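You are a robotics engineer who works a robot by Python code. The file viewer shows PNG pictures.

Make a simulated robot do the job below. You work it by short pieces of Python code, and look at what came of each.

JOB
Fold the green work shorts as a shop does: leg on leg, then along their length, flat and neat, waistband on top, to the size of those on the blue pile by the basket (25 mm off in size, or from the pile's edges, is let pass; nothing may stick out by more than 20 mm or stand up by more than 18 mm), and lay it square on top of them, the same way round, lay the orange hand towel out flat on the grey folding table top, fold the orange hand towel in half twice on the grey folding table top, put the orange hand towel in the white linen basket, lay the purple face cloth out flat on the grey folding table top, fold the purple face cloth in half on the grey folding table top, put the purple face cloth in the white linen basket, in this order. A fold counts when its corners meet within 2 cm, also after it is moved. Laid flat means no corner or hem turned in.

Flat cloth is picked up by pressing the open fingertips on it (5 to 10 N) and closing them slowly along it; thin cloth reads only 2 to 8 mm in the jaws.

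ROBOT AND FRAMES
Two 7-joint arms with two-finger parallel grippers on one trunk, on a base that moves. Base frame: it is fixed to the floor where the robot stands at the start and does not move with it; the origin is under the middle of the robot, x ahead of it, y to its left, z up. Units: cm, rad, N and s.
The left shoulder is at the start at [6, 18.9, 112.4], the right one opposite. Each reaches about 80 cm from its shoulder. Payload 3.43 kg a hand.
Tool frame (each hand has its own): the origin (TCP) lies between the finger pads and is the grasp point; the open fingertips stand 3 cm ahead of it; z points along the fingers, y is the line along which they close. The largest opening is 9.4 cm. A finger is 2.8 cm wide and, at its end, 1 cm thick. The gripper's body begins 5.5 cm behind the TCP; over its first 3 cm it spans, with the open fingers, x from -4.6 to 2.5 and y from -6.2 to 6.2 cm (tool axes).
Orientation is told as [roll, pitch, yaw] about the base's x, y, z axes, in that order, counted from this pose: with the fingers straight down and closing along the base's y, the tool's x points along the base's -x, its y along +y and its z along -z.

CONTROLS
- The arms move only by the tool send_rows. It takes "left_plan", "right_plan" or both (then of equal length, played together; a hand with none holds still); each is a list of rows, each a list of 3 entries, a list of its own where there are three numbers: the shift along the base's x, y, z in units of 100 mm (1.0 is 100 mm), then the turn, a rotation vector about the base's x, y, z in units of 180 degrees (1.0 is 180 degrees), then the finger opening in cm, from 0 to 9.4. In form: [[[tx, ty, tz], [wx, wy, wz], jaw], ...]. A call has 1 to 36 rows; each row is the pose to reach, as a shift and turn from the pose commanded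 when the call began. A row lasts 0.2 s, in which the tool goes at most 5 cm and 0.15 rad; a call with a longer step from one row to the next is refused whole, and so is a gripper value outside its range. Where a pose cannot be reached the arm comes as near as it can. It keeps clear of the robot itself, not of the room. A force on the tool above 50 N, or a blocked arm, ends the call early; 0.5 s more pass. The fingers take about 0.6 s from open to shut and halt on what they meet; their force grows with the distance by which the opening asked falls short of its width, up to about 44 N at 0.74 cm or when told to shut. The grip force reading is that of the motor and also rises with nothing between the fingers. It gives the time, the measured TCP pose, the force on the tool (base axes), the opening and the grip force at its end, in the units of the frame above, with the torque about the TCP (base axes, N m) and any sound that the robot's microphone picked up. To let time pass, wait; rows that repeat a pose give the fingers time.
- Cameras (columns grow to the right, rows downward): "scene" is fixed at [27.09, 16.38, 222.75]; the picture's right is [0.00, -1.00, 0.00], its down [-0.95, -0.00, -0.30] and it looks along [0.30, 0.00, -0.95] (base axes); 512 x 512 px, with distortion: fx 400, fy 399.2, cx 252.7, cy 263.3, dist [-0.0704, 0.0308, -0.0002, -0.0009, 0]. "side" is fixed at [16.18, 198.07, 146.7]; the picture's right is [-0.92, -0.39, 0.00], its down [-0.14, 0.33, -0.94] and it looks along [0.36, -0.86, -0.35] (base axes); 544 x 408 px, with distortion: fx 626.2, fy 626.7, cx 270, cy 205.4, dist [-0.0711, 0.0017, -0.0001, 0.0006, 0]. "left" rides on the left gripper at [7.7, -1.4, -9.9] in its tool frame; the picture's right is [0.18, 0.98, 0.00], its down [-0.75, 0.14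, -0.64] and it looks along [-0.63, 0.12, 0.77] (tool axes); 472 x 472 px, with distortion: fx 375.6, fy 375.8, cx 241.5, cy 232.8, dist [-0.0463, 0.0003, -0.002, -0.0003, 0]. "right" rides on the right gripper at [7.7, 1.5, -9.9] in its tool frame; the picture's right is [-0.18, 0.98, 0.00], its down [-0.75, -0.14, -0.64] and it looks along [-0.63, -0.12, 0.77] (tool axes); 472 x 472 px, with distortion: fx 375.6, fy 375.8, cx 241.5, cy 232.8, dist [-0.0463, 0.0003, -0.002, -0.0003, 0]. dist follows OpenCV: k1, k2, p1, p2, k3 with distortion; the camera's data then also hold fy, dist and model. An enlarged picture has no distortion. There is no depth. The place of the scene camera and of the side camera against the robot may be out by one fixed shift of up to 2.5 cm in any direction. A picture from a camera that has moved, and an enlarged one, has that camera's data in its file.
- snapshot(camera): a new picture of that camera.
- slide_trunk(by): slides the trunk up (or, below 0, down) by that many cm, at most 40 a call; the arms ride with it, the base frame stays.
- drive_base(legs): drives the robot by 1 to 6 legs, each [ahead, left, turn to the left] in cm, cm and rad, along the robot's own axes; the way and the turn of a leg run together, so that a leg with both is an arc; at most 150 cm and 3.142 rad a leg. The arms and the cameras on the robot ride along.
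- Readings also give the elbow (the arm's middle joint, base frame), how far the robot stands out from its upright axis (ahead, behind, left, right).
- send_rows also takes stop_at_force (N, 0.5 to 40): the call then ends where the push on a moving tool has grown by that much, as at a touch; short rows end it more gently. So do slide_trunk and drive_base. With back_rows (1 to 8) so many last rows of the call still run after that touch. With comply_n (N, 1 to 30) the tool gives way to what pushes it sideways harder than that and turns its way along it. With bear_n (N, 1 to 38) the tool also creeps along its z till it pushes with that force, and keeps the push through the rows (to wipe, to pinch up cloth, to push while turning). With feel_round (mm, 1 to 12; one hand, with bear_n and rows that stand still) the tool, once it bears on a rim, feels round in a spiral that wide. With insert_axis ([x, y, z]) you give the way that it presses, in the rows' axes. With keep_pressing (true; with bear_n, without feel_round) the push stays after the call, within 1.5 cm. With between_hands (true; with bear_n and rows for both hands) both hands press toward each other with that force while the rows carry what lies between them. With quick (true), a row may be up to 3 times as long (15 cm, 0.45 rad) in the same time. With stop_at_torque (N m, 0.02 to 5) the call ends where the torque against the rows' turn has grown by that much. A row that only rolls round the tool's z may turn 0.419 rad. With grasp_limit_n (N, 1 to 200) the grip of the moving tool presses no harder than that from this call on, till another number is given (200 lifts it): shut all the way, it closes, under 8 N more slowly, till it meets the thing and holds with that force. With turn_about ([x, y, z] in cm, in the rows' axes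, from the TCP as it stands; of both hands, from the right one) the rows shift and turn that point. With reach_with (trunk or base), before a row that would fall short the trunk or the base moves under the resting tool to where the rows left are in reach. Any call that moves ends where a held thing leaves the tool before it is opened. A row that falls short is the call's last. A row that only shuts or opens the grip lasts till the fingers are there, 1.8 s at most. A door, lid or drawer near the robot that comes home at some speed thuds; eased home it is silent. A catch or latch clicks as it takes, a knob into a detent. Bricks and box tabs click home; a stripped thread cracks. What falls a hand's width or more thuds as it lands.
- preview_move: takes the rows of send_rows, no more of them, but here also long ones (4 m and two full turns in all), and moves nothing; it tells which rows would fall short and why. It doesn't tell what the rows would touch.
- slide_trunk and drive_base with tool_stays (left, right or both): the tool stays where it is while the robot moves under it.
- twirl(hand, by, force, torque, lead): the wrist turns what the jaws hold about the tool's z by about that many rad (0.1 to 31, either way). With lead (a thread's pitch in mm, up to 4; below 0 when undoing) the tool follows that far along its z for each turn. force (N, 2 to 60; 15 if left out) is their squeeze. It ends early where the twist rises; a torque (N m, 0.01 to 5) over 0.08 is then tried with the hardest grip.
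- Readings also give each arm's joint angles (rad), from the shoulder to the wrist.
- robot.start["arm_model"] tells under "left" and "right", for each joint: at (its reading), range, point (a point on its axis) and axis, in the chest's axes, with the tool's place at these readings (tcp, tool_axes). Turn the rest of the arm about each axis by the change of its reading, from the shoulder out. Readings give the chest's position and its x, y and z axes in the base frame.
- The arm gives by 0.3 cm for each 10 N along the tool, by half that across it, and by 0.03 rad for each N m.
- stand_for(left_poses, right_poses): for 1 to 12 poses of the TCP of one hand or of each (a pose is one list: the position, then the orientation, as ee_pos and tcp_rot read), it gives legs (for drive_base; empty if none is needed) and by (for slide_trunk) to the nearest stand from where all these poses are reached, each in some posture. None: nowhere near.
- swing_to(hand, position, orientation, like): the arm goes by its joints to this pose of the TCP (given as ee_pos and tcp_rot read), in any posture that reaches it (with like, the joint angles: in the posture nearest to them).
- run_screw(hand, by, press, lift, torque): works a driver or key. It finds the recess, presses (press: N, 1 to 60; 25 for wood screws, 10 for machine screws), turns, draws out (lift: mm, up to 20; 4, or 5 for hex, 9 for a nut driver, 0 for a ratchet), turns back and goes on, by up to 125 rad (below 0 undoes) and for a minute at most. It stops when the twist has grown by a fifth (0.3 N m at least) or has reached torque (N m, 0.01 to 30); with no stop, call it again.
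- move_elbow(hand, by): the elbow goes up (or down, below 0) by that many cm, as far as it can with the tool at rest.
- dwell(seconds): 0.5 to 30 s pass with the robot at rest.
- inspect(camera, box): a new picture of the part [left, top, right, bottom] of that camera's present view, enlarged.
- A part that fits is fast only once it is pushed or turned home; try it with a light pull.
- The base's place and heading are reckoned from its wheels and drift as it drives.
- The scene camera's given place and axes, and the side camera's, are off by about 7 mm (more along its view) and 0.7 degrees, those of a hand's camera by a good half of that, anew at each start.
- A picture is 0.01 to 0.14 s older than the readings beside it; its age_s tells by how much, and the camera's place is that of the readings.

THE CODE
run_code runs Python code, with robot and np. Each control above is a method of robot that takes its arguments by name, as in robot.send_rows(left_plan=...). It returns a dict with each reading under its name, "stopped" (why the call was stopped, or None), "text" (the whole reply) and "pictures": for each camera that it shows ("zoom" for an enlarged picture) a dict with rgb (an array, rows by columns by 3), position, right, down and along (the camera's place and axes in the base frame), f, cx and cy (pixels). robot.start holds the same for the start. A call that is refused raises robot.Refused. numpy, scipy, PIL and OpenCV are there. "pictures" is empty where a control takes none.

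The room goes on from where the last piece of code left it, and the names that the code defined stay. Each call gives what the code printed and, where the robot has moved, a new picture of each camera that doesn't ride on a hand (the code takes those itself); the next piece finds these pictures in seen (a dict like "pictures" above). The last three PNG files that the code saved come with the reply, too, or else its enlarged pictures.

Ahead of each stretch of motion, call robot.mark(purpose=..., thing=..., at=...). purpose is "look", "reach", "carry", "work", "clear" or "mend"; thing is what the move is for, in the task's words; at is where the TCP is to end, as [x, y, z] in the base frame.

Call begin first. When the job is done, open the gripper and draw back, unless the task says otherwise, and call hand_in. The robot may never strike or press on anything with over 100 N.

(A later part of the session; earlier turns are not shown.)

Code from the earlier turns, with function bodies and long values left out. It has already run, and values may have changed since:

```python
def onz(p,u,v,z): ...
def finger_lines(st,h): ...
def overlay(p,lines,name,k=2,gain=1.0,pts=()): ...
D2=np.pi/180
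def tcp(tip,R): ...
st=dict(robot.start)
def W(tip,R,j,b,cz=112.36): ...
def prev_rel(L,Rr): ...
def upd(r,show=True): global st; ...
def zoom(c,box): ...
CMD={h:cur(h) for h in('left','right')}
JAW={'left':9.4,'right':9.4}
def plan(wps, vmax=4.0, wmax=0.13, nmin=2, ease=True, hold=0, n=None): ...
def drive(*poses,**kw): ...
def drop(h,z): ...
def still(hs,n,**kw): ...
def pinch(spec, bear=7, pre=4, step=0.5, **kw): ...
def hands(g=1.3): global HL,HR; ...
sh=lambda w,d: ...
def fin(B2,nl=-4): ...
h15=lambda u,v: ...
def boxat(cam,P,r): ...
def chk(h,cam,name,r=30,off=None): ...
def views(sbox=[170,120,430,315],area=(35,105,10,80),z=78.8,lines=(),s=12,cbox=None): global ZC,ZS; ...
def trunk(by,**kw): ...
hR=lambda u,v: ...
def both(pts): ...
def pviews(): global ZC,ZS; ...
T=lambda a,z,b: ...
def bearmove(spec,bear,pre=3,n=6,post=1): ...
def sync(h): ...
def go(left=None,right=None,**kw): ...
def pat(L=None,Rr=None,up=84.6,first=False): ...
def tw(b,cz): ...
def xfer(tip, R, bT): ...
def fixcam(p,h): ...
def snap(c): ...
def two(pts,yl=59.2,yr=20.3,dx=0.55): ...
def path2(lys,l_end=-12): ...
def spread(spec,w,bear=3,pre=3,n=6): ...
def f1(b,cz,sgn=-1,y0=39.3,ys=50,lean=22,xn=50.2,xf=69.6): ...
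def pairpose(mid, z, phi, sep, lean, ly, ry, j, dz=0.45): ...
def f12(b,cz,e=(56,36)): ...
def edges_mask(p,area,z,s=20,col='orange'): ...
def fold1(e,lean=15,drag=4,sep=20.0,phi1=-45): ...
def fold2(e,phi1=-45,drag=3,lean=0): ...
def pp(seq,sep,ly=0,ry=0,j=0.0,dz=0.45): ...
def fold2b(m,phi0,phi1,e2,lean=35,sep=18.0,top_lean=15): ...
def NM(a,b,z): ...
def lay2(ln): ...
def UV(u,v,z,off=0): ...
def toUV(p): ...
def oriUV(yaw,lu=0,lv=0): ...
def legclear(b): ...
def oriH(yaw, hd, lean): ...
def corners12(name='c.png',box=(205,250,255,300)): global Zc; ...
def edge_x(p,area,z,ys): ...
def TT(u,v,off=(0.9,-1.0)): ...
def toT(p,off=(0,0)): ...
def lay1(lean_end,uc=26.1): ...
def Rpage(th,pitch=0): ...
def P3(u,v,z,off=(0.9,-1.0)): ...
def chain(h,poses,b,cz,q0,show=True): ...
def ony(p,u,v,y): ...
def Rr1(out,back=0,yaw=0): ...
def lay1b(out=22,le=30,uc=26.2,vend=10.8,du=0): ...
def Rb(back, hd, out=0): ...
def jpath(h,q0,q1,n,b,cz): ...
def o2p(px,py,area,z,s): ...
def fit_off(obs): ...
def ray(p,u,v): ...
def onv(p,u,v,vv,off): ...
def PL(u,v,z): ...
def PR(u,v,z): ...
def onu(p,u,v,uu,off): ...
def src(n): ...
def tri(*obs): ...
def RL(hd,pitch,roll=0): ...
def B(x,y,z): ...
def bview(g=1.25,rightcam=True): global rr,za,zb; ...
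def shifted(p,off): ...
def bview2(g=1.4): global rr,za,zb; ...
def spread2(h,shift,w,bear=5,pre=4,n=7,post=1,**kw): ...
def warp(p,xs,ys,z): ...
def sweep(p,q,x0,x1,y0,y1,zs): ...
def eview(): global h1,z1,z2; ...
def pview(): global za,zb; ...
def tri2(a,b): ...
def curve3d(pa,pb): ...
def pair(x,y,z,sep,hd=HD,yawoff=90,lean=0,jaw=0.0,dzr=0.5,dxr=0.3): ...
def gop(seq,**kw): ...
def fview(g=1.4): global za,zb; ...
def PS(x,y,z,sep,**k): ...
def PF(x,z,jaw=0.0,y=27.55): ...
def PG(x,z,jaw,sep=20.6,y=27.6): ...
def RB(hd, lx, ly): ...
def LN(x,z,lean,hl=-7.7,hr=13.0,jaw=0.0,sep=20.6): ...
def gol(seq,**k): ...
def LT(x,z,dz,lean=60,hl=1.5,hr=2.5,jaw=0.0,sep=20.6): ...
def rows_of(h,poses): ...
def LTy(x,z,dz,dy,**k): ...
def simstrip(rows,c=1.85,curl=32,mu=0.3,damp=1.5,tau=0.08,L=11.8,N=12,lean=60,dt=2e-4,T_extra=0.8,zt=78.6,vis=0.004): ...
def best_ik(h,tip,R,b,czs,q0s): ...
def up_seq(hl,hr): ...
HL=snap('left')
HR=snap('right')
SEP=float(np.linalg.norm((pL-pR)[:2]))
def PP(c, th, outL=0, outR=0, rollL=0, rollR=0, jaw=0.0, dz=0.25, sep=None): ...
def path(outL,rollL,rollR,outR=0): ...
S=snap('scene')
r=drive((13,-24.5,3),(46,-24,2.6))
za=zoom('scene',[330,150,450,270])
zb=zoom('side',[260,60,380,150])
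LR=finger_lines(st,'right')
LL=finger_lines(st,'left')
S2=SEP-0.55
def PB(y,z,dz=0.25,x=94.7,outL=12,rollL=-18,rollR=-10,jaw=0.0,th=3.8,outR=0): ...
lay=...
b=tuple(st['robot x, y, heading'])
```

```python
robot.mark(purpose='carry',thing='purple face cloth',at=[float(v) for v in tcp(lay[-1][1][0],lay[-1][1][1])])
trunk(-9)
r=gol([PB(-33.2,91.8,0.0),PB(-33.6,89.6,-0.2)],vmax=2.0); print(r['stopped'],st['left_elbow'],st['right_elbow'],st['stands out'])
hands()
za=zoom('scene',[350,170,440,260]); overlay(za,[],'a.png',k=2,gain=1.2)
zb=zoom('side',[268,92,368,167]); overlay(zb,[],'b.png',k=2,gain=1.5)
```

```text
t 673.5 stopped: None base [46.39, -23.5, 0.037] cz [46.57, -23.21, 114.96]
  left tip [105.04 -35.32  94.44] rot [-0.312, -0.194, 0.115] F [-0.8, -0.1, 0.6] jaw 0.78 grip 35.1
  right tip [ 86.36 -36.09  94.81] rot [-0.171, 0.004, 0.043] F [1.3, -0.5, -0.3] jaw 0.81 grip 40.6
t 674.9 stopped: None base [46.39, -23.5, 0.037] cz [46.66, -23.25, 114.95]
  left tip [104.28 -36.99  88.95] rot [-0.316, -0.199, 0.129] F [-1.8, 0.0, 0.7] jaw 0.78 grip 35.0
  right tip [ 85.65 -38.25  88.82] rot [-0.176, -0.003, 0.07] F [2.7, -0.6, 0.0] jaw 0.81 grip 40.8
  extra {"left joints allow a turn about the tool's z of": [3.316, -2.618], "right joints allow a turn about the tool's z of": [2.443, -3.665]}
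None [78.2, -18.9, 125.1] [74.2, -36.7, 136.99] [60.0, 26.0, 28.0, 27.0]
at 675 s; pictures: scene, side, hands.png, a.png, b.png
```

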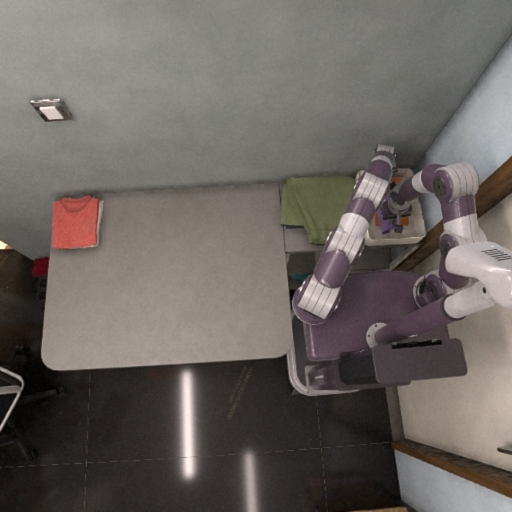

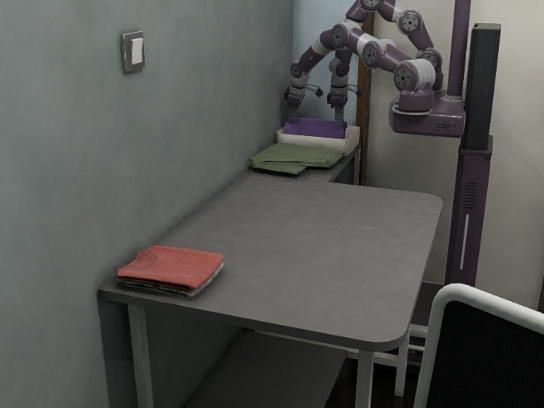

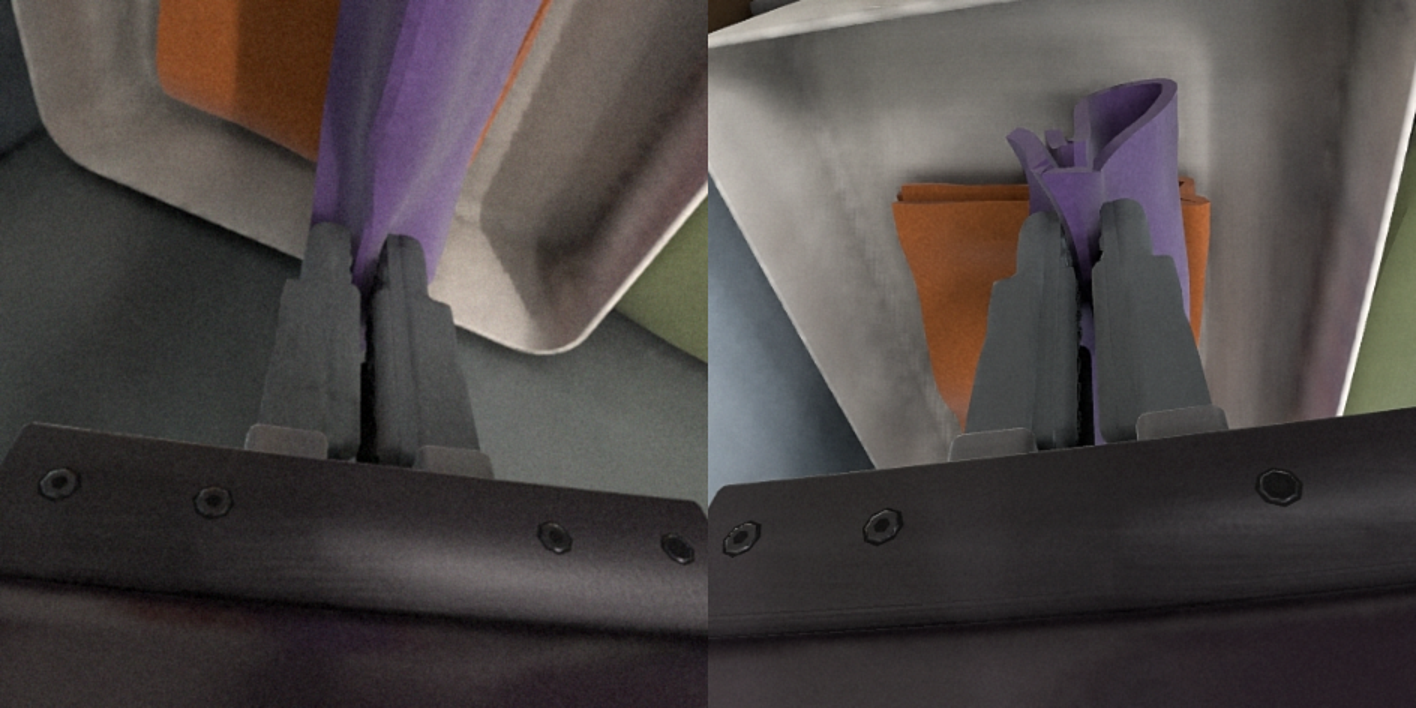

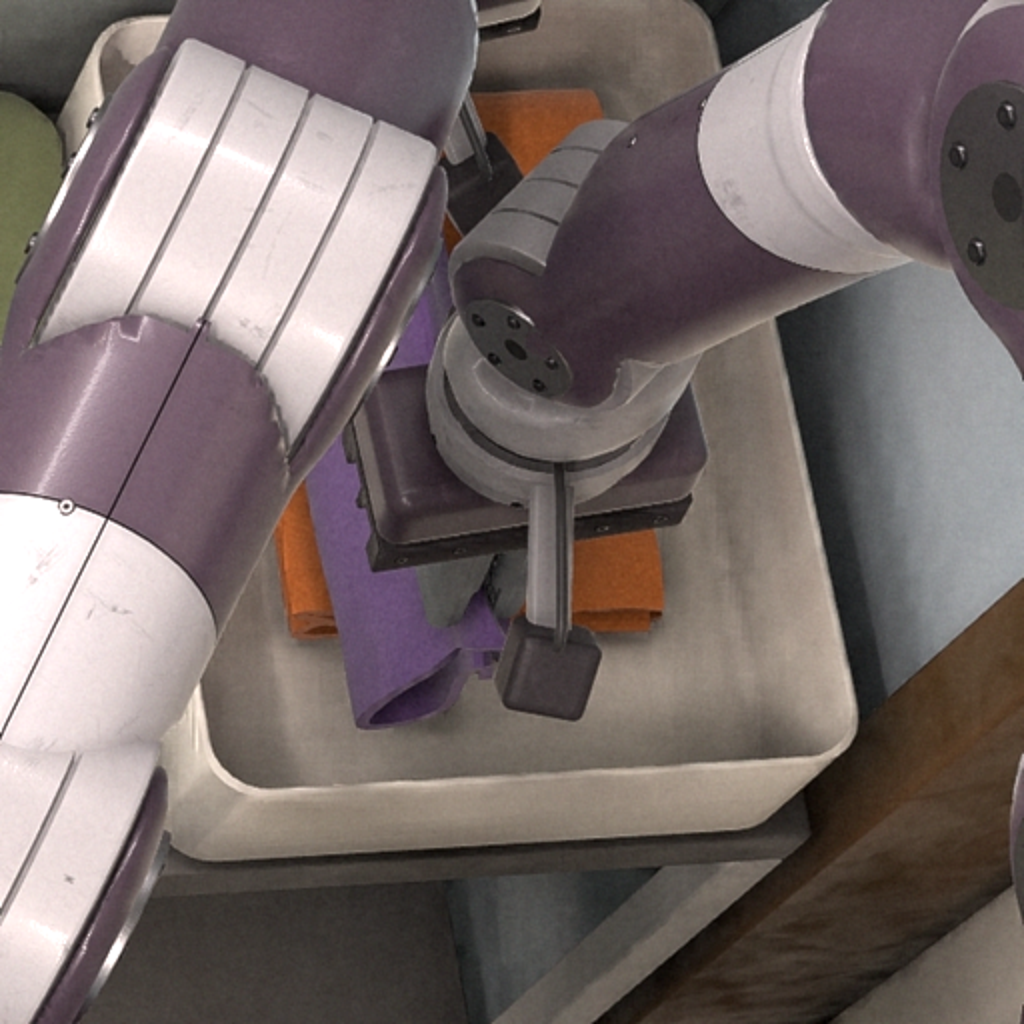

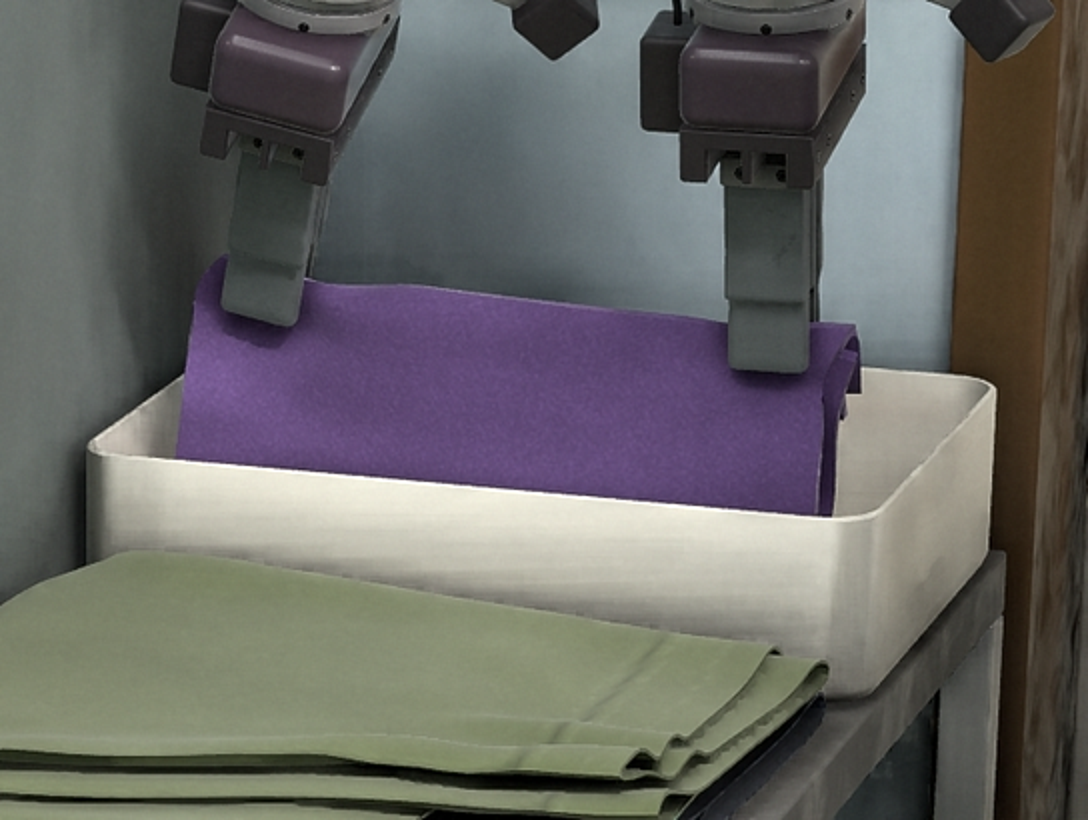

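```python
HRs=shifted(HR,(0.2,-4.2,-0.55))
print('fold near',tri((za,364/2,724/2),(HRs,(1170-708)/1.5,84/1.5)))
print('towel NL top',tri((za,290/2,612/2),(HRs,(1209-708)/1.5,202/1.5)))
print('towel NR top',tri((za,663/2,611/2),(HRs,(892-708)/1.5,203/1.5)))
print('towel NR bot',tri((za,649/2,631/2),(HRs,(903-708)/1.5,184/1.5)))
print('far end',ony(zb,178/2,458/2,-32).round(1),'L fin',ony(zb,222/2,310/2,-31.8).round(1),'R fin',ony(zb,808/2,373/2,-32.8).round(1))
print('basket near inner',onz(za,500/2,777/2,86).round(1))
HLs=shifted(HL,(0.1,-3.8,-0.7))
print('far rim by Lcam',[onz(HLs,u/1.5,v/1.5,86).round(1) for u,v in((100,175),(300,260),(500,345))])
print('towel far corner',tri((za,597/2,90/2),(HLs,158/1.5,88/1.5)))
```

```text
fold near (array([ 82.82, -32.11,  84.28]), [0.03, 0.03])
towel NL top (array([ 87.93, -30.77,  81.84]), [0.06, 0.06])
towel NR top (array([ 87.72, -43.7 ,  82.04]), [0.27, 0.27])
towel NR bot (array([ 87.27, -43.41,  81.27]), [0.28, 0.28])
far end [107.3 -32.   84. ] L fin [105.5 -31.8  89.8] R fin [ 83.3 -32.8  89.3]
basket near inner [ 80.3 -35.8  86. ]
far rim by Lcam [array([108.9, -44.1,  86. ]), array([108.7, -35.8,  86. ]), array([108.5, -27.9,  86. ])]
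towel far corner (array([107.8 , -43.89,  82.  ]), [0.59, 0.59])
at 675 s; pictures: none, as the robot has not moved
```

```python
lay=[PB(-33.9,88.6,-0.3),PB(-35.6,87.2,-0.7,rollR=-13),PB(-37.0,85.9,-1.0,rollL=-20,rollR=-16),PB(-37.8,85.0,-1.05,rollL=-21,rollR=-18)]
r=gol(lay,vmax=1.5); print(r['stopped'],st['left_elbow'],st['right_elbow'],st['stands out'])
hands()
za=zoom('scene',[350,170,440,260]); overlay(za,[],'a.png',k=2,gain=1.2)
zc=zoom('right',[160,30,380,200]); zc=fixcam(zc,'right') or zc; overlay(zc,[],'c.png',k=2,gain=1.4)
```

```text
t 676.7 stopped: None base [46.39, -23.5, 0.037] cz [46.63, -23.28, 114.95]
  left tip [104.37 -41.25  84.75] rot [-0.365, -0.194, 0.138] F [-2.8, 0.3, 0.3] jaw 0.78 grip 34.4
  right tip [ 85.87 -42.42  83.8 ] rot [-0.311, 0.0, 0.066] F [3.0, -0.7, 0.2] jaw 0.78 grip 40.4
  extra {"left joints allow a turn about the tool's z of": [3.316, -2.443], "right joints allow a turn about the tool's z of": [2.269, -4.189]}
None [78.6, -20.8, 119.71] [76.7, -36.9, 132.21] [60.0, 26.0, 28.0, 26.0]
at 677 s; pictures: scene, side, hands.png, a.png, c.png
```

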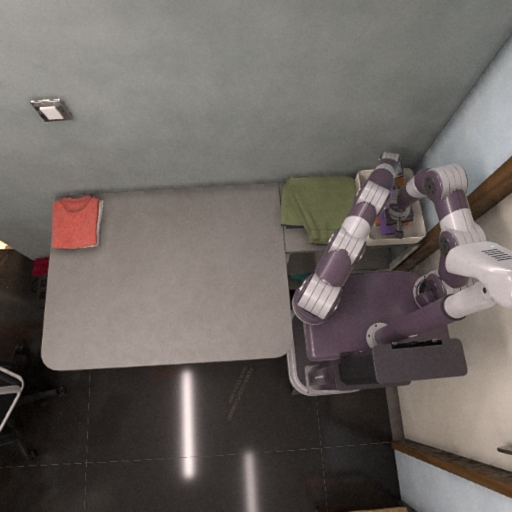

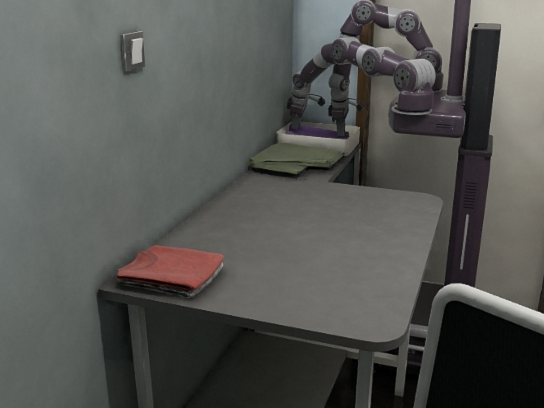

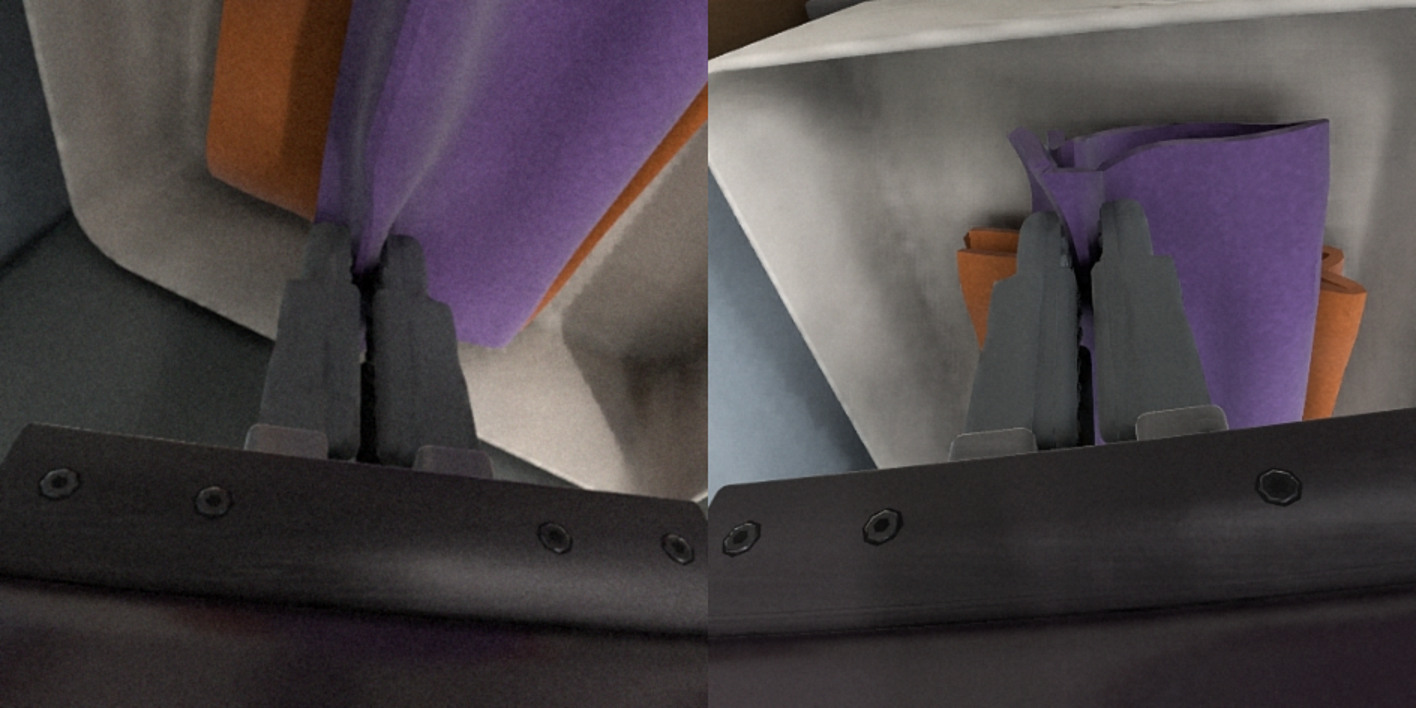

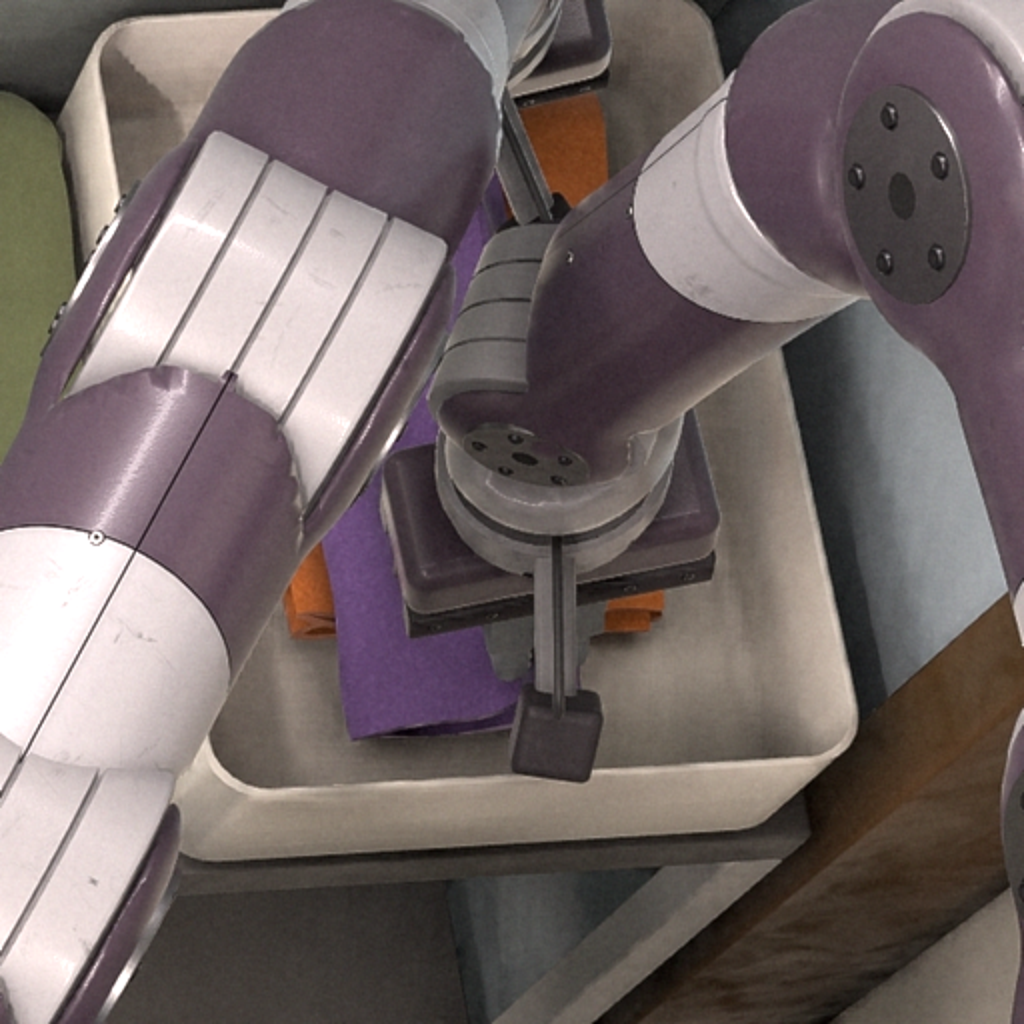

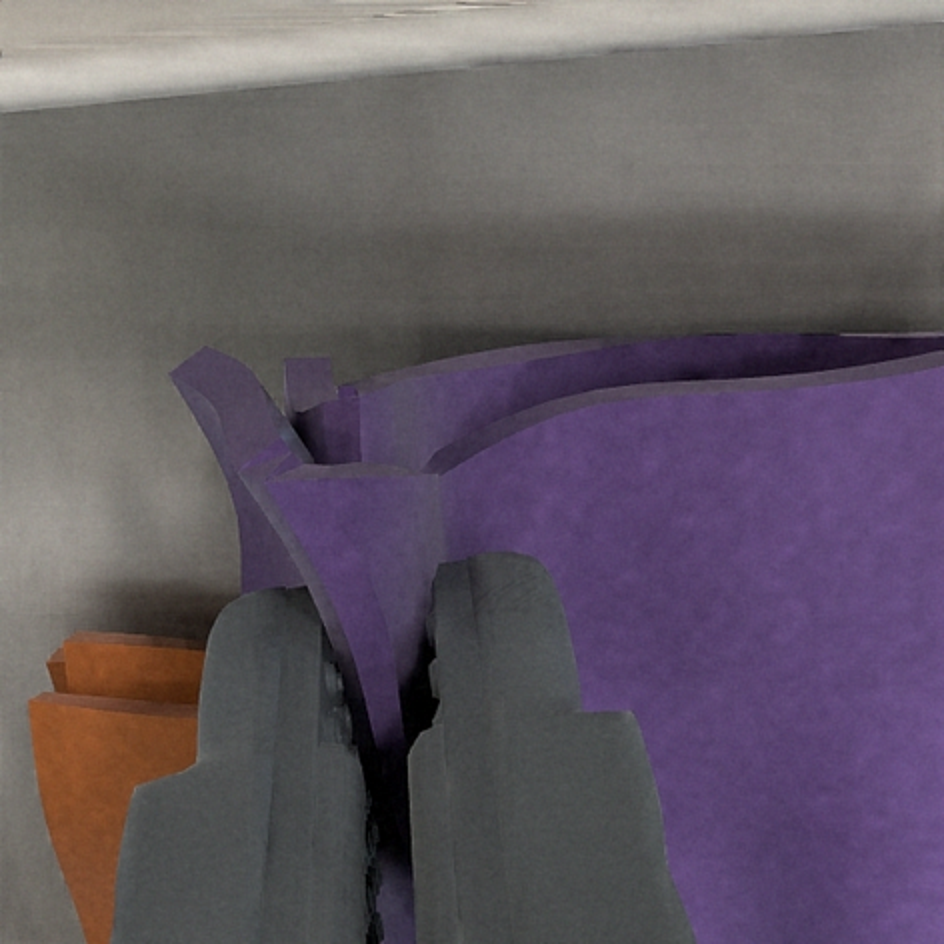

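```python
last=lay[-1]
def rel_seq(i):
    t,R,_=last[i]; out=R[:,1]*(-1 if R[1,1]>0 else 1)
    return [(t+out*0.2,R,3.2),(t+out*0.9,R,5.2),(t+out*1.4+[0,0,0.4],R,5.2),(t+out*1.5+[0,0,2.0],R,5.2),(t+out*1.3+[0,0,5],R,5.2),(t+out*1.0+[0,0,7.5],R,5.2),(t+out*0.9+[0,0,8.5],R,5.2)]
Ls,Rs=rel_seq(0),rel_seq(1)
pl=dict(left_plan=rows_of('left',Ls),right_plan=rows_of('right',Rs))
t=robot.preview_move(**pl)['text']; print(t,Ls[-1][0],Rs[-1][0])
if 'every row is in reach' in t:
    robot.mark(purpose='clear',thing='purple face cloth',at=[float(v) for v in tcp(Rs[-1][0],Rs[-1][1])])
    r=robot.send_rows(**pl); upd(r)
    for h,s in(('left',Ls[-1]),('right',Rs[-1])): CMD[h]=(tcp(s[0],s[1]),s[1]); JAW[h]=5.2
    hands()
    za=zoom('scene',[350,170,440,260]); overlay(za,[],'a.png',k=2,gain=1.2)
    zb=zoom('side',[270,105,366,160]); overlay(zb,[],'b.png',k=2,gain=1.5)
```

```text
every row is in reach [104.49 -42.02  93.73] [ 85.8  -43.27  92.63]
t 679.2 stopped: None base [46.39, -23.5, 0.037] cz [46.61, -23.28, 114.95]
  left tip [104.56 -41.93  93.64] rot [-0.372, -0.199, 0.139] F [0.2, 0.2, 0.5] jaw 5.25 grip 0.1
  right tip [ 85.84 -43.36  92.48] rot [-0.312, -0.001, 0.068] F [0.1, -1.1, 0.0] jaw 5.17 grip 0.1
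  extra {"left joints allow a turn about the tool's z of": [3.491, -2.443], "right joints allow a turn about the tool's z of": [2.443, -3.665]}
at 679 s; pictures: scene, side, hands.png, a.png, b.png
```

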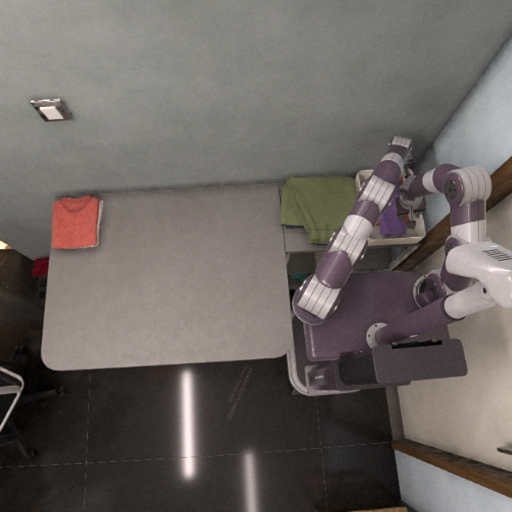

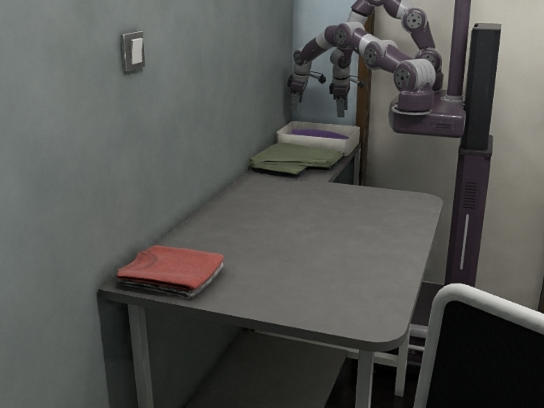

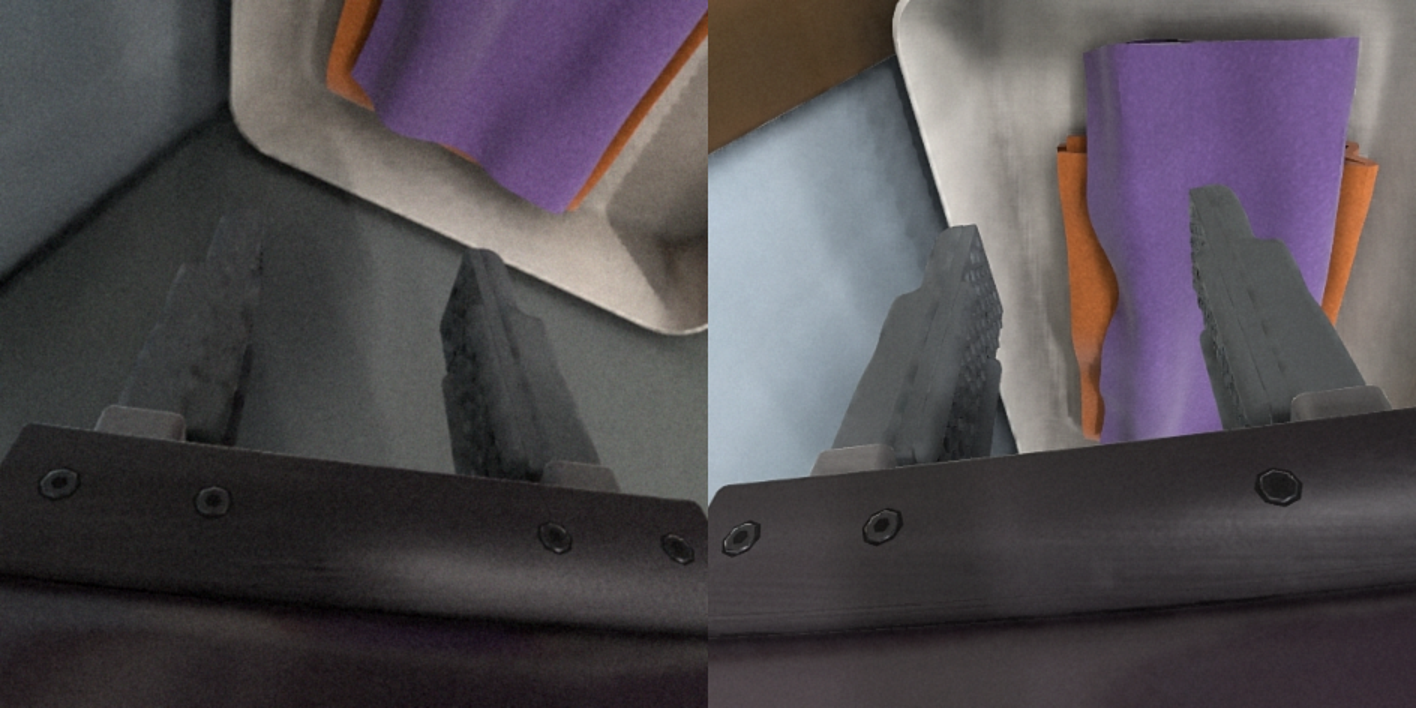

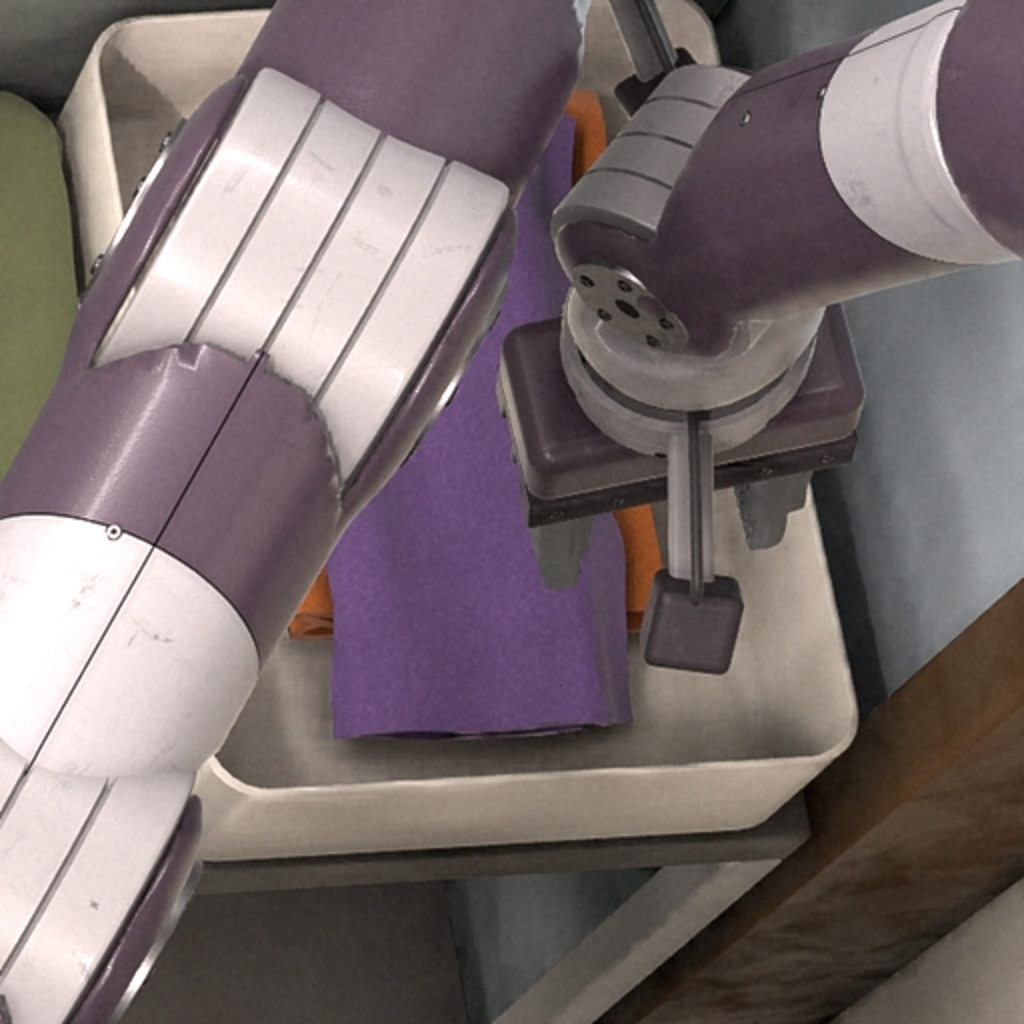

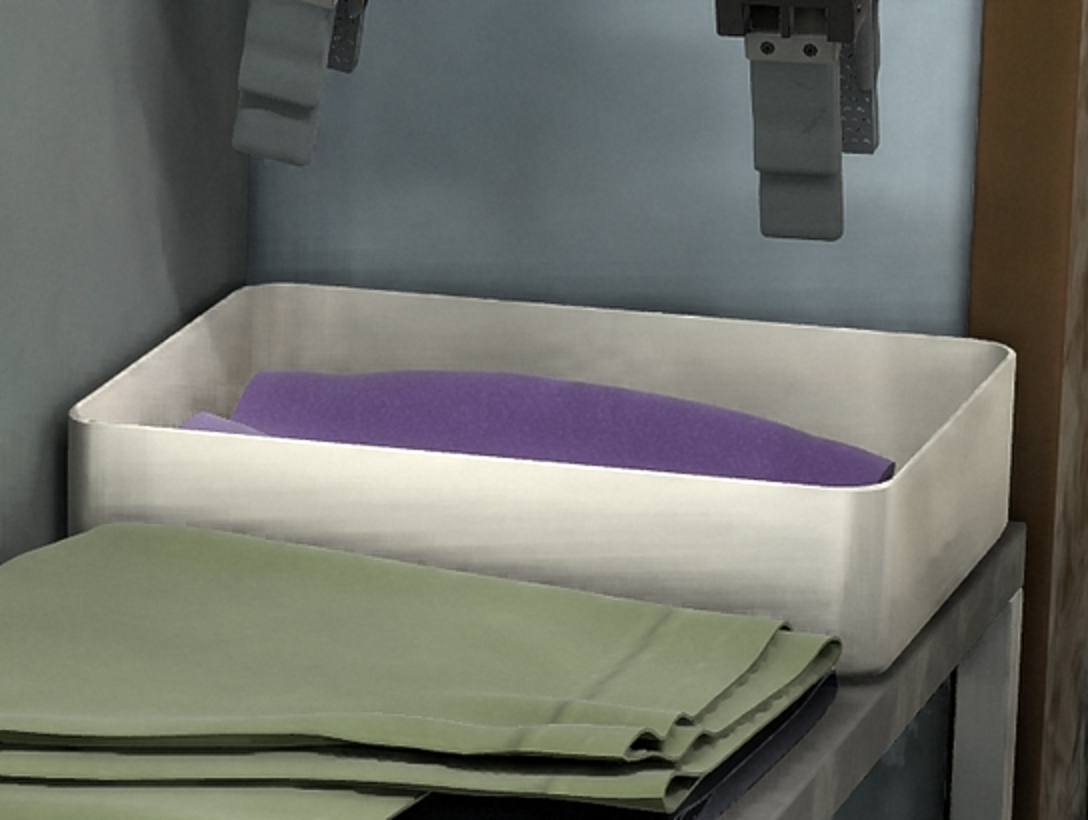

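```python
zc=zoom('right',[230,5,330,105]); zc=fixcam(zc,'right') or zc; overlay(zc,[],'c.png',k=2,gain=1.8)
zd=zoom('left',[200,10,320,130]); zd=fixcam(zd,'left') or zd; overlay(zd,[],'b.png',k=2,gain=2.0)
za=zoom('scene',[385,218,413,240]); overlay(za,[],'a.png',k=2,gain=1.6)
```

```text
at 679 s; pictures: c.png, b.png, a.png
```

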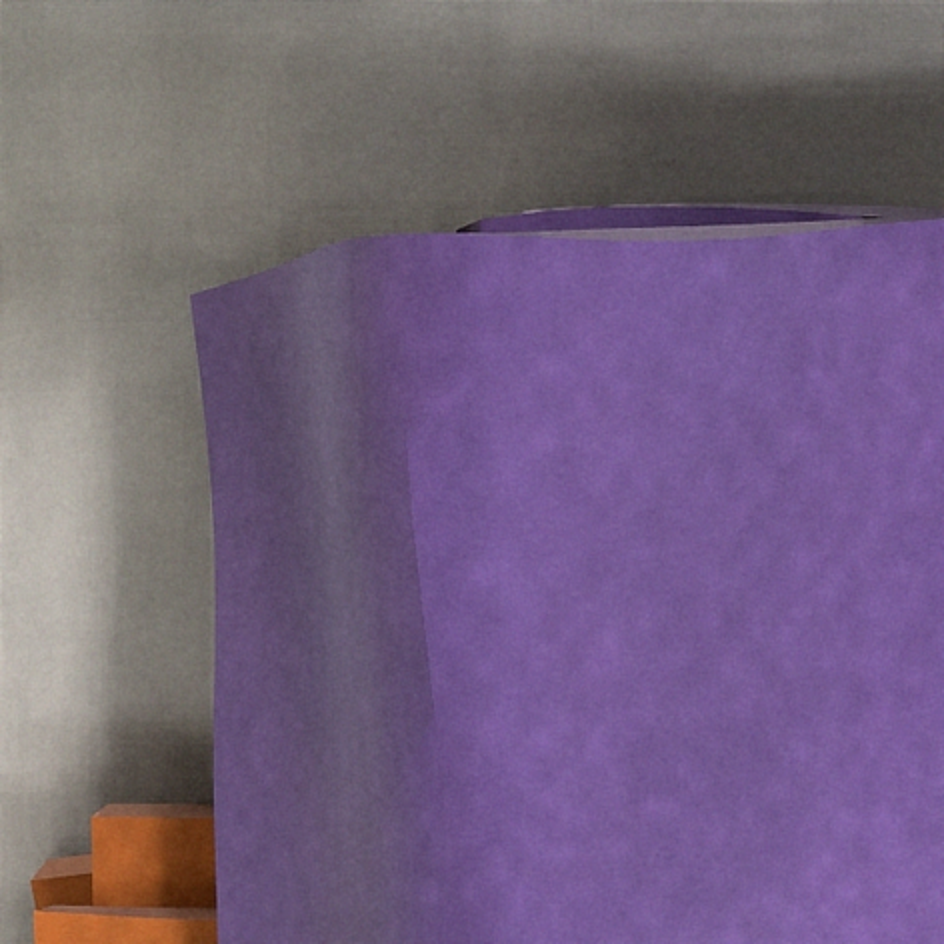

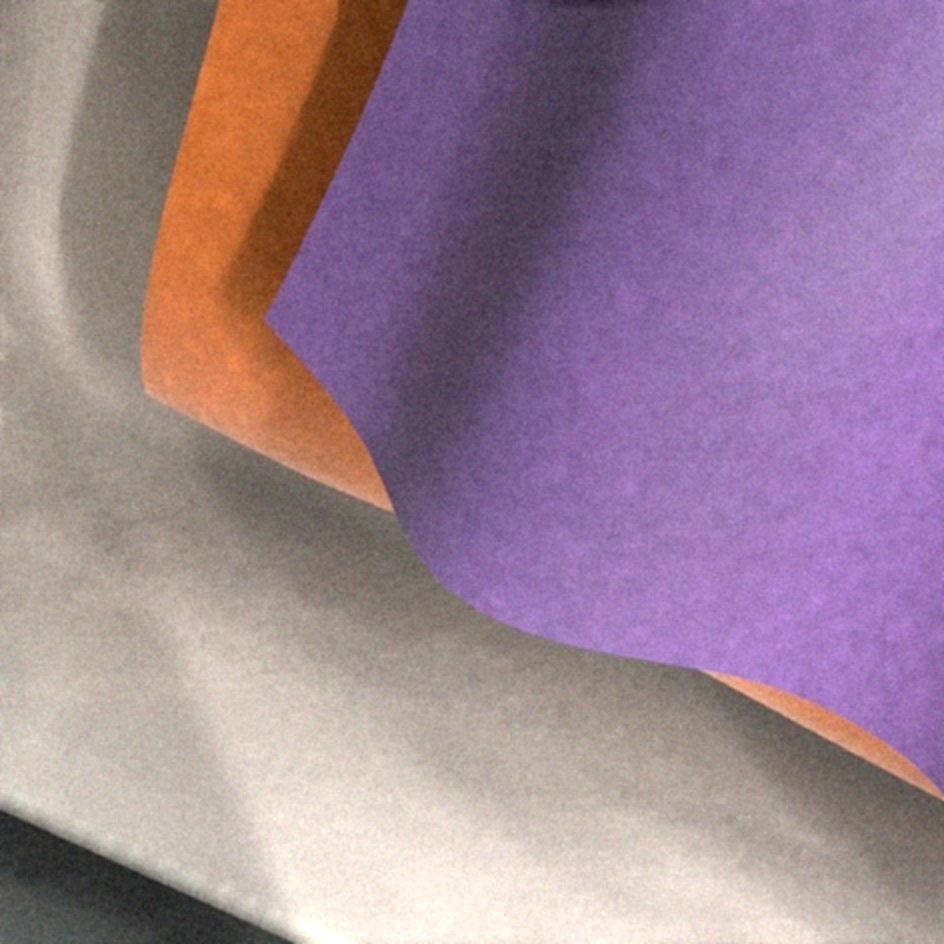

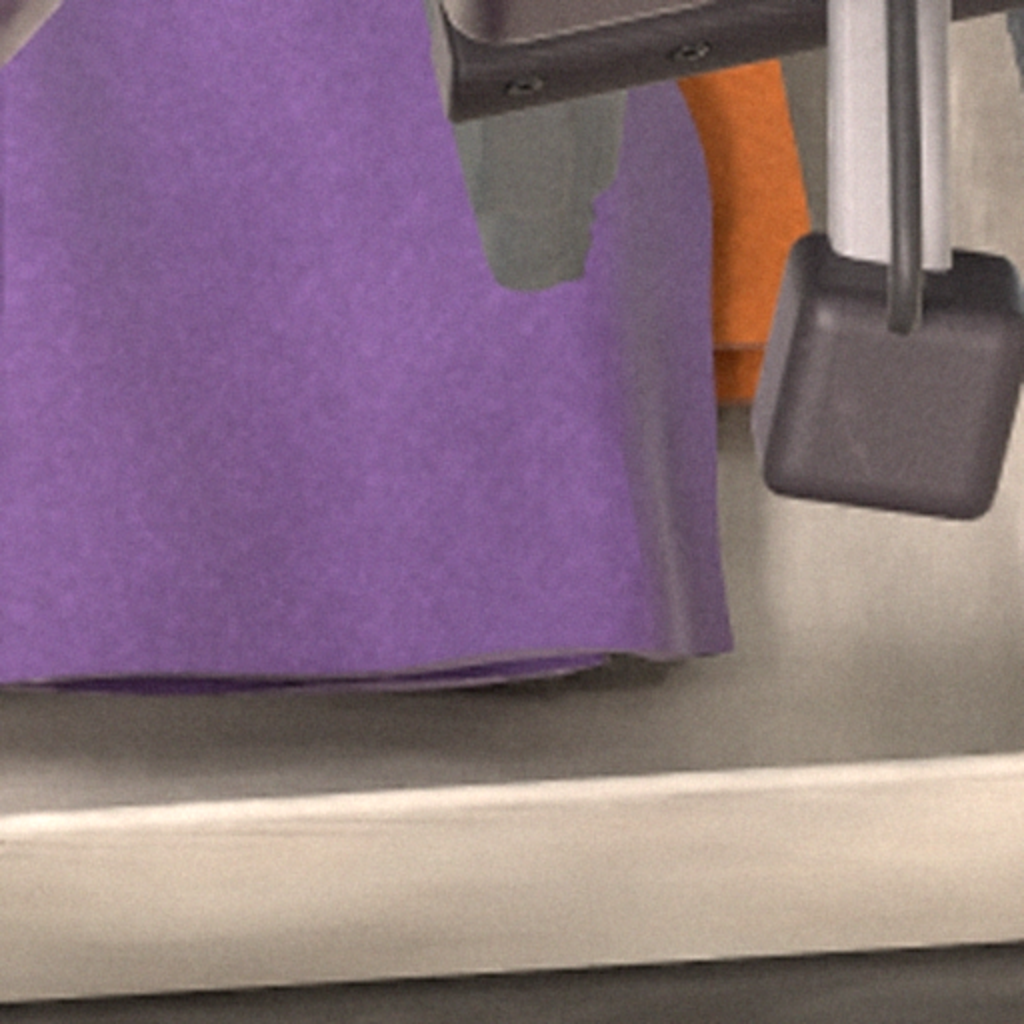

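```python
za2=zoom('scene',[350,170,440,260]); zb2=zoom('side',[270,105,366,160])
HLs=shifted(HL,(0.1,-3.8,-0.7)); HRs=shifted(HR,(0.2,-4.2,-0.55)); zds=shifted(zd,(0.1,-3.8,-0.7)); zcs=shifted(zc,(0.2,-4.2,-0.55))
print('cams',HLs['position'].round(1),HRs['position'].round(1))
print('far top corner',tri((za2,575/2,118/2),(zds,266/2,318/2)))
print('near top corner',tri((za,733/2,650/2),(zcs,191/2,295/2)))
print('near lower vanish',tri((za,612/2,655/2),(zcs,458/2,230/2)))
print('near fold',tri((za2,335/2,737/2),(HRs,(1358-708)/1.5,38/1.5)))
print('far crest side/Lcam',tri((zb2,256/2,373/2),(zds,455/2,592/2)))
print('far fold side/Lcam',tri((zb2,196/2,413/2),(HLs,560/1.5,212/1.5)))
def onx(p,u,v,x):
    o,d=ray(p,u,v); return o+d*(x-o[0])/d[0]
for X in (106.3,106.8):
    print(X,[onx(zds,u/2,v/2,X).round(1)[1:].tolist() for u,v in((266,318),(330,385),(375,460),(400,525),(440,580),(520,630),(700,668),(820,705),(940,790))])
print('ridge by side cam',[ony(zb2,u/2,v/2,-40.3).round(1).tolist() for u,v in((256,373),(340,374),(450,370),(560,378),(700,404),(800,432),(893,462))])
ze=zoom('right',[220,90,340,310]); ze=fixcam(ze,'right') or ze; overlay(ze,[],'c.png',k=2,gain=1.8)
zf=zoom('side',[280,122,360,145]); overlay(zf,[],'b.png',k=2,gain=2.0)
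```

```text
cams [ 94.  -36.2 105.1] [ 77.7 -34.7 105.3]
far top corner (array([110.11, -45.3 ,  76.04]), [0.47, 0.47])
near top corner (array([ 83.16, -41.69,  83.53]), [0.18, 0.18])
near lower vanish (array([ 82.78, -39.89,  84.15]), [0.19, 0.19])
near fold (array([ 83.87, -32.37,  80.53]), [0.0, 0.0])
far crest side/Lcam (array([106.97, -40.81,  83.86]), [0.14, 0.14])
far fold side/Lcam (array([106.53, -32.98,  84.35]), [0.13, 0.13])
106.3 [[-43.4, 82.2], [-42.6, 82.7], [-41.9, 83.5], [-41.3, 84.2], [-40.8, 84.7], [-40.0, 84.8], [-38.7, 84.2], [-37.7, 83.9], [-36.6, 84.3]]
106.8 [[-43.7, 81.2], [-42.9, 81.8], [-42.1, 82.6], [-41.5, 83.3], [-41.0, 83.8], [-40.2, 84.0], [-38.8, 83.3], [-37.8, 83.1], [-36.6, 83.4]]
ridge by side cam [[106.9, -40.3, 84.0], [103.6, -40.3, 84.3], [99.4, -40.3, 84.9], [95.1, -40.3, 85.0], [89.8, -40.3, 84.5], [86.1, -40.3, 83.9], [82.6, -40.3, 83.1]]
at 679 s; pictures: c.png, b.png
```

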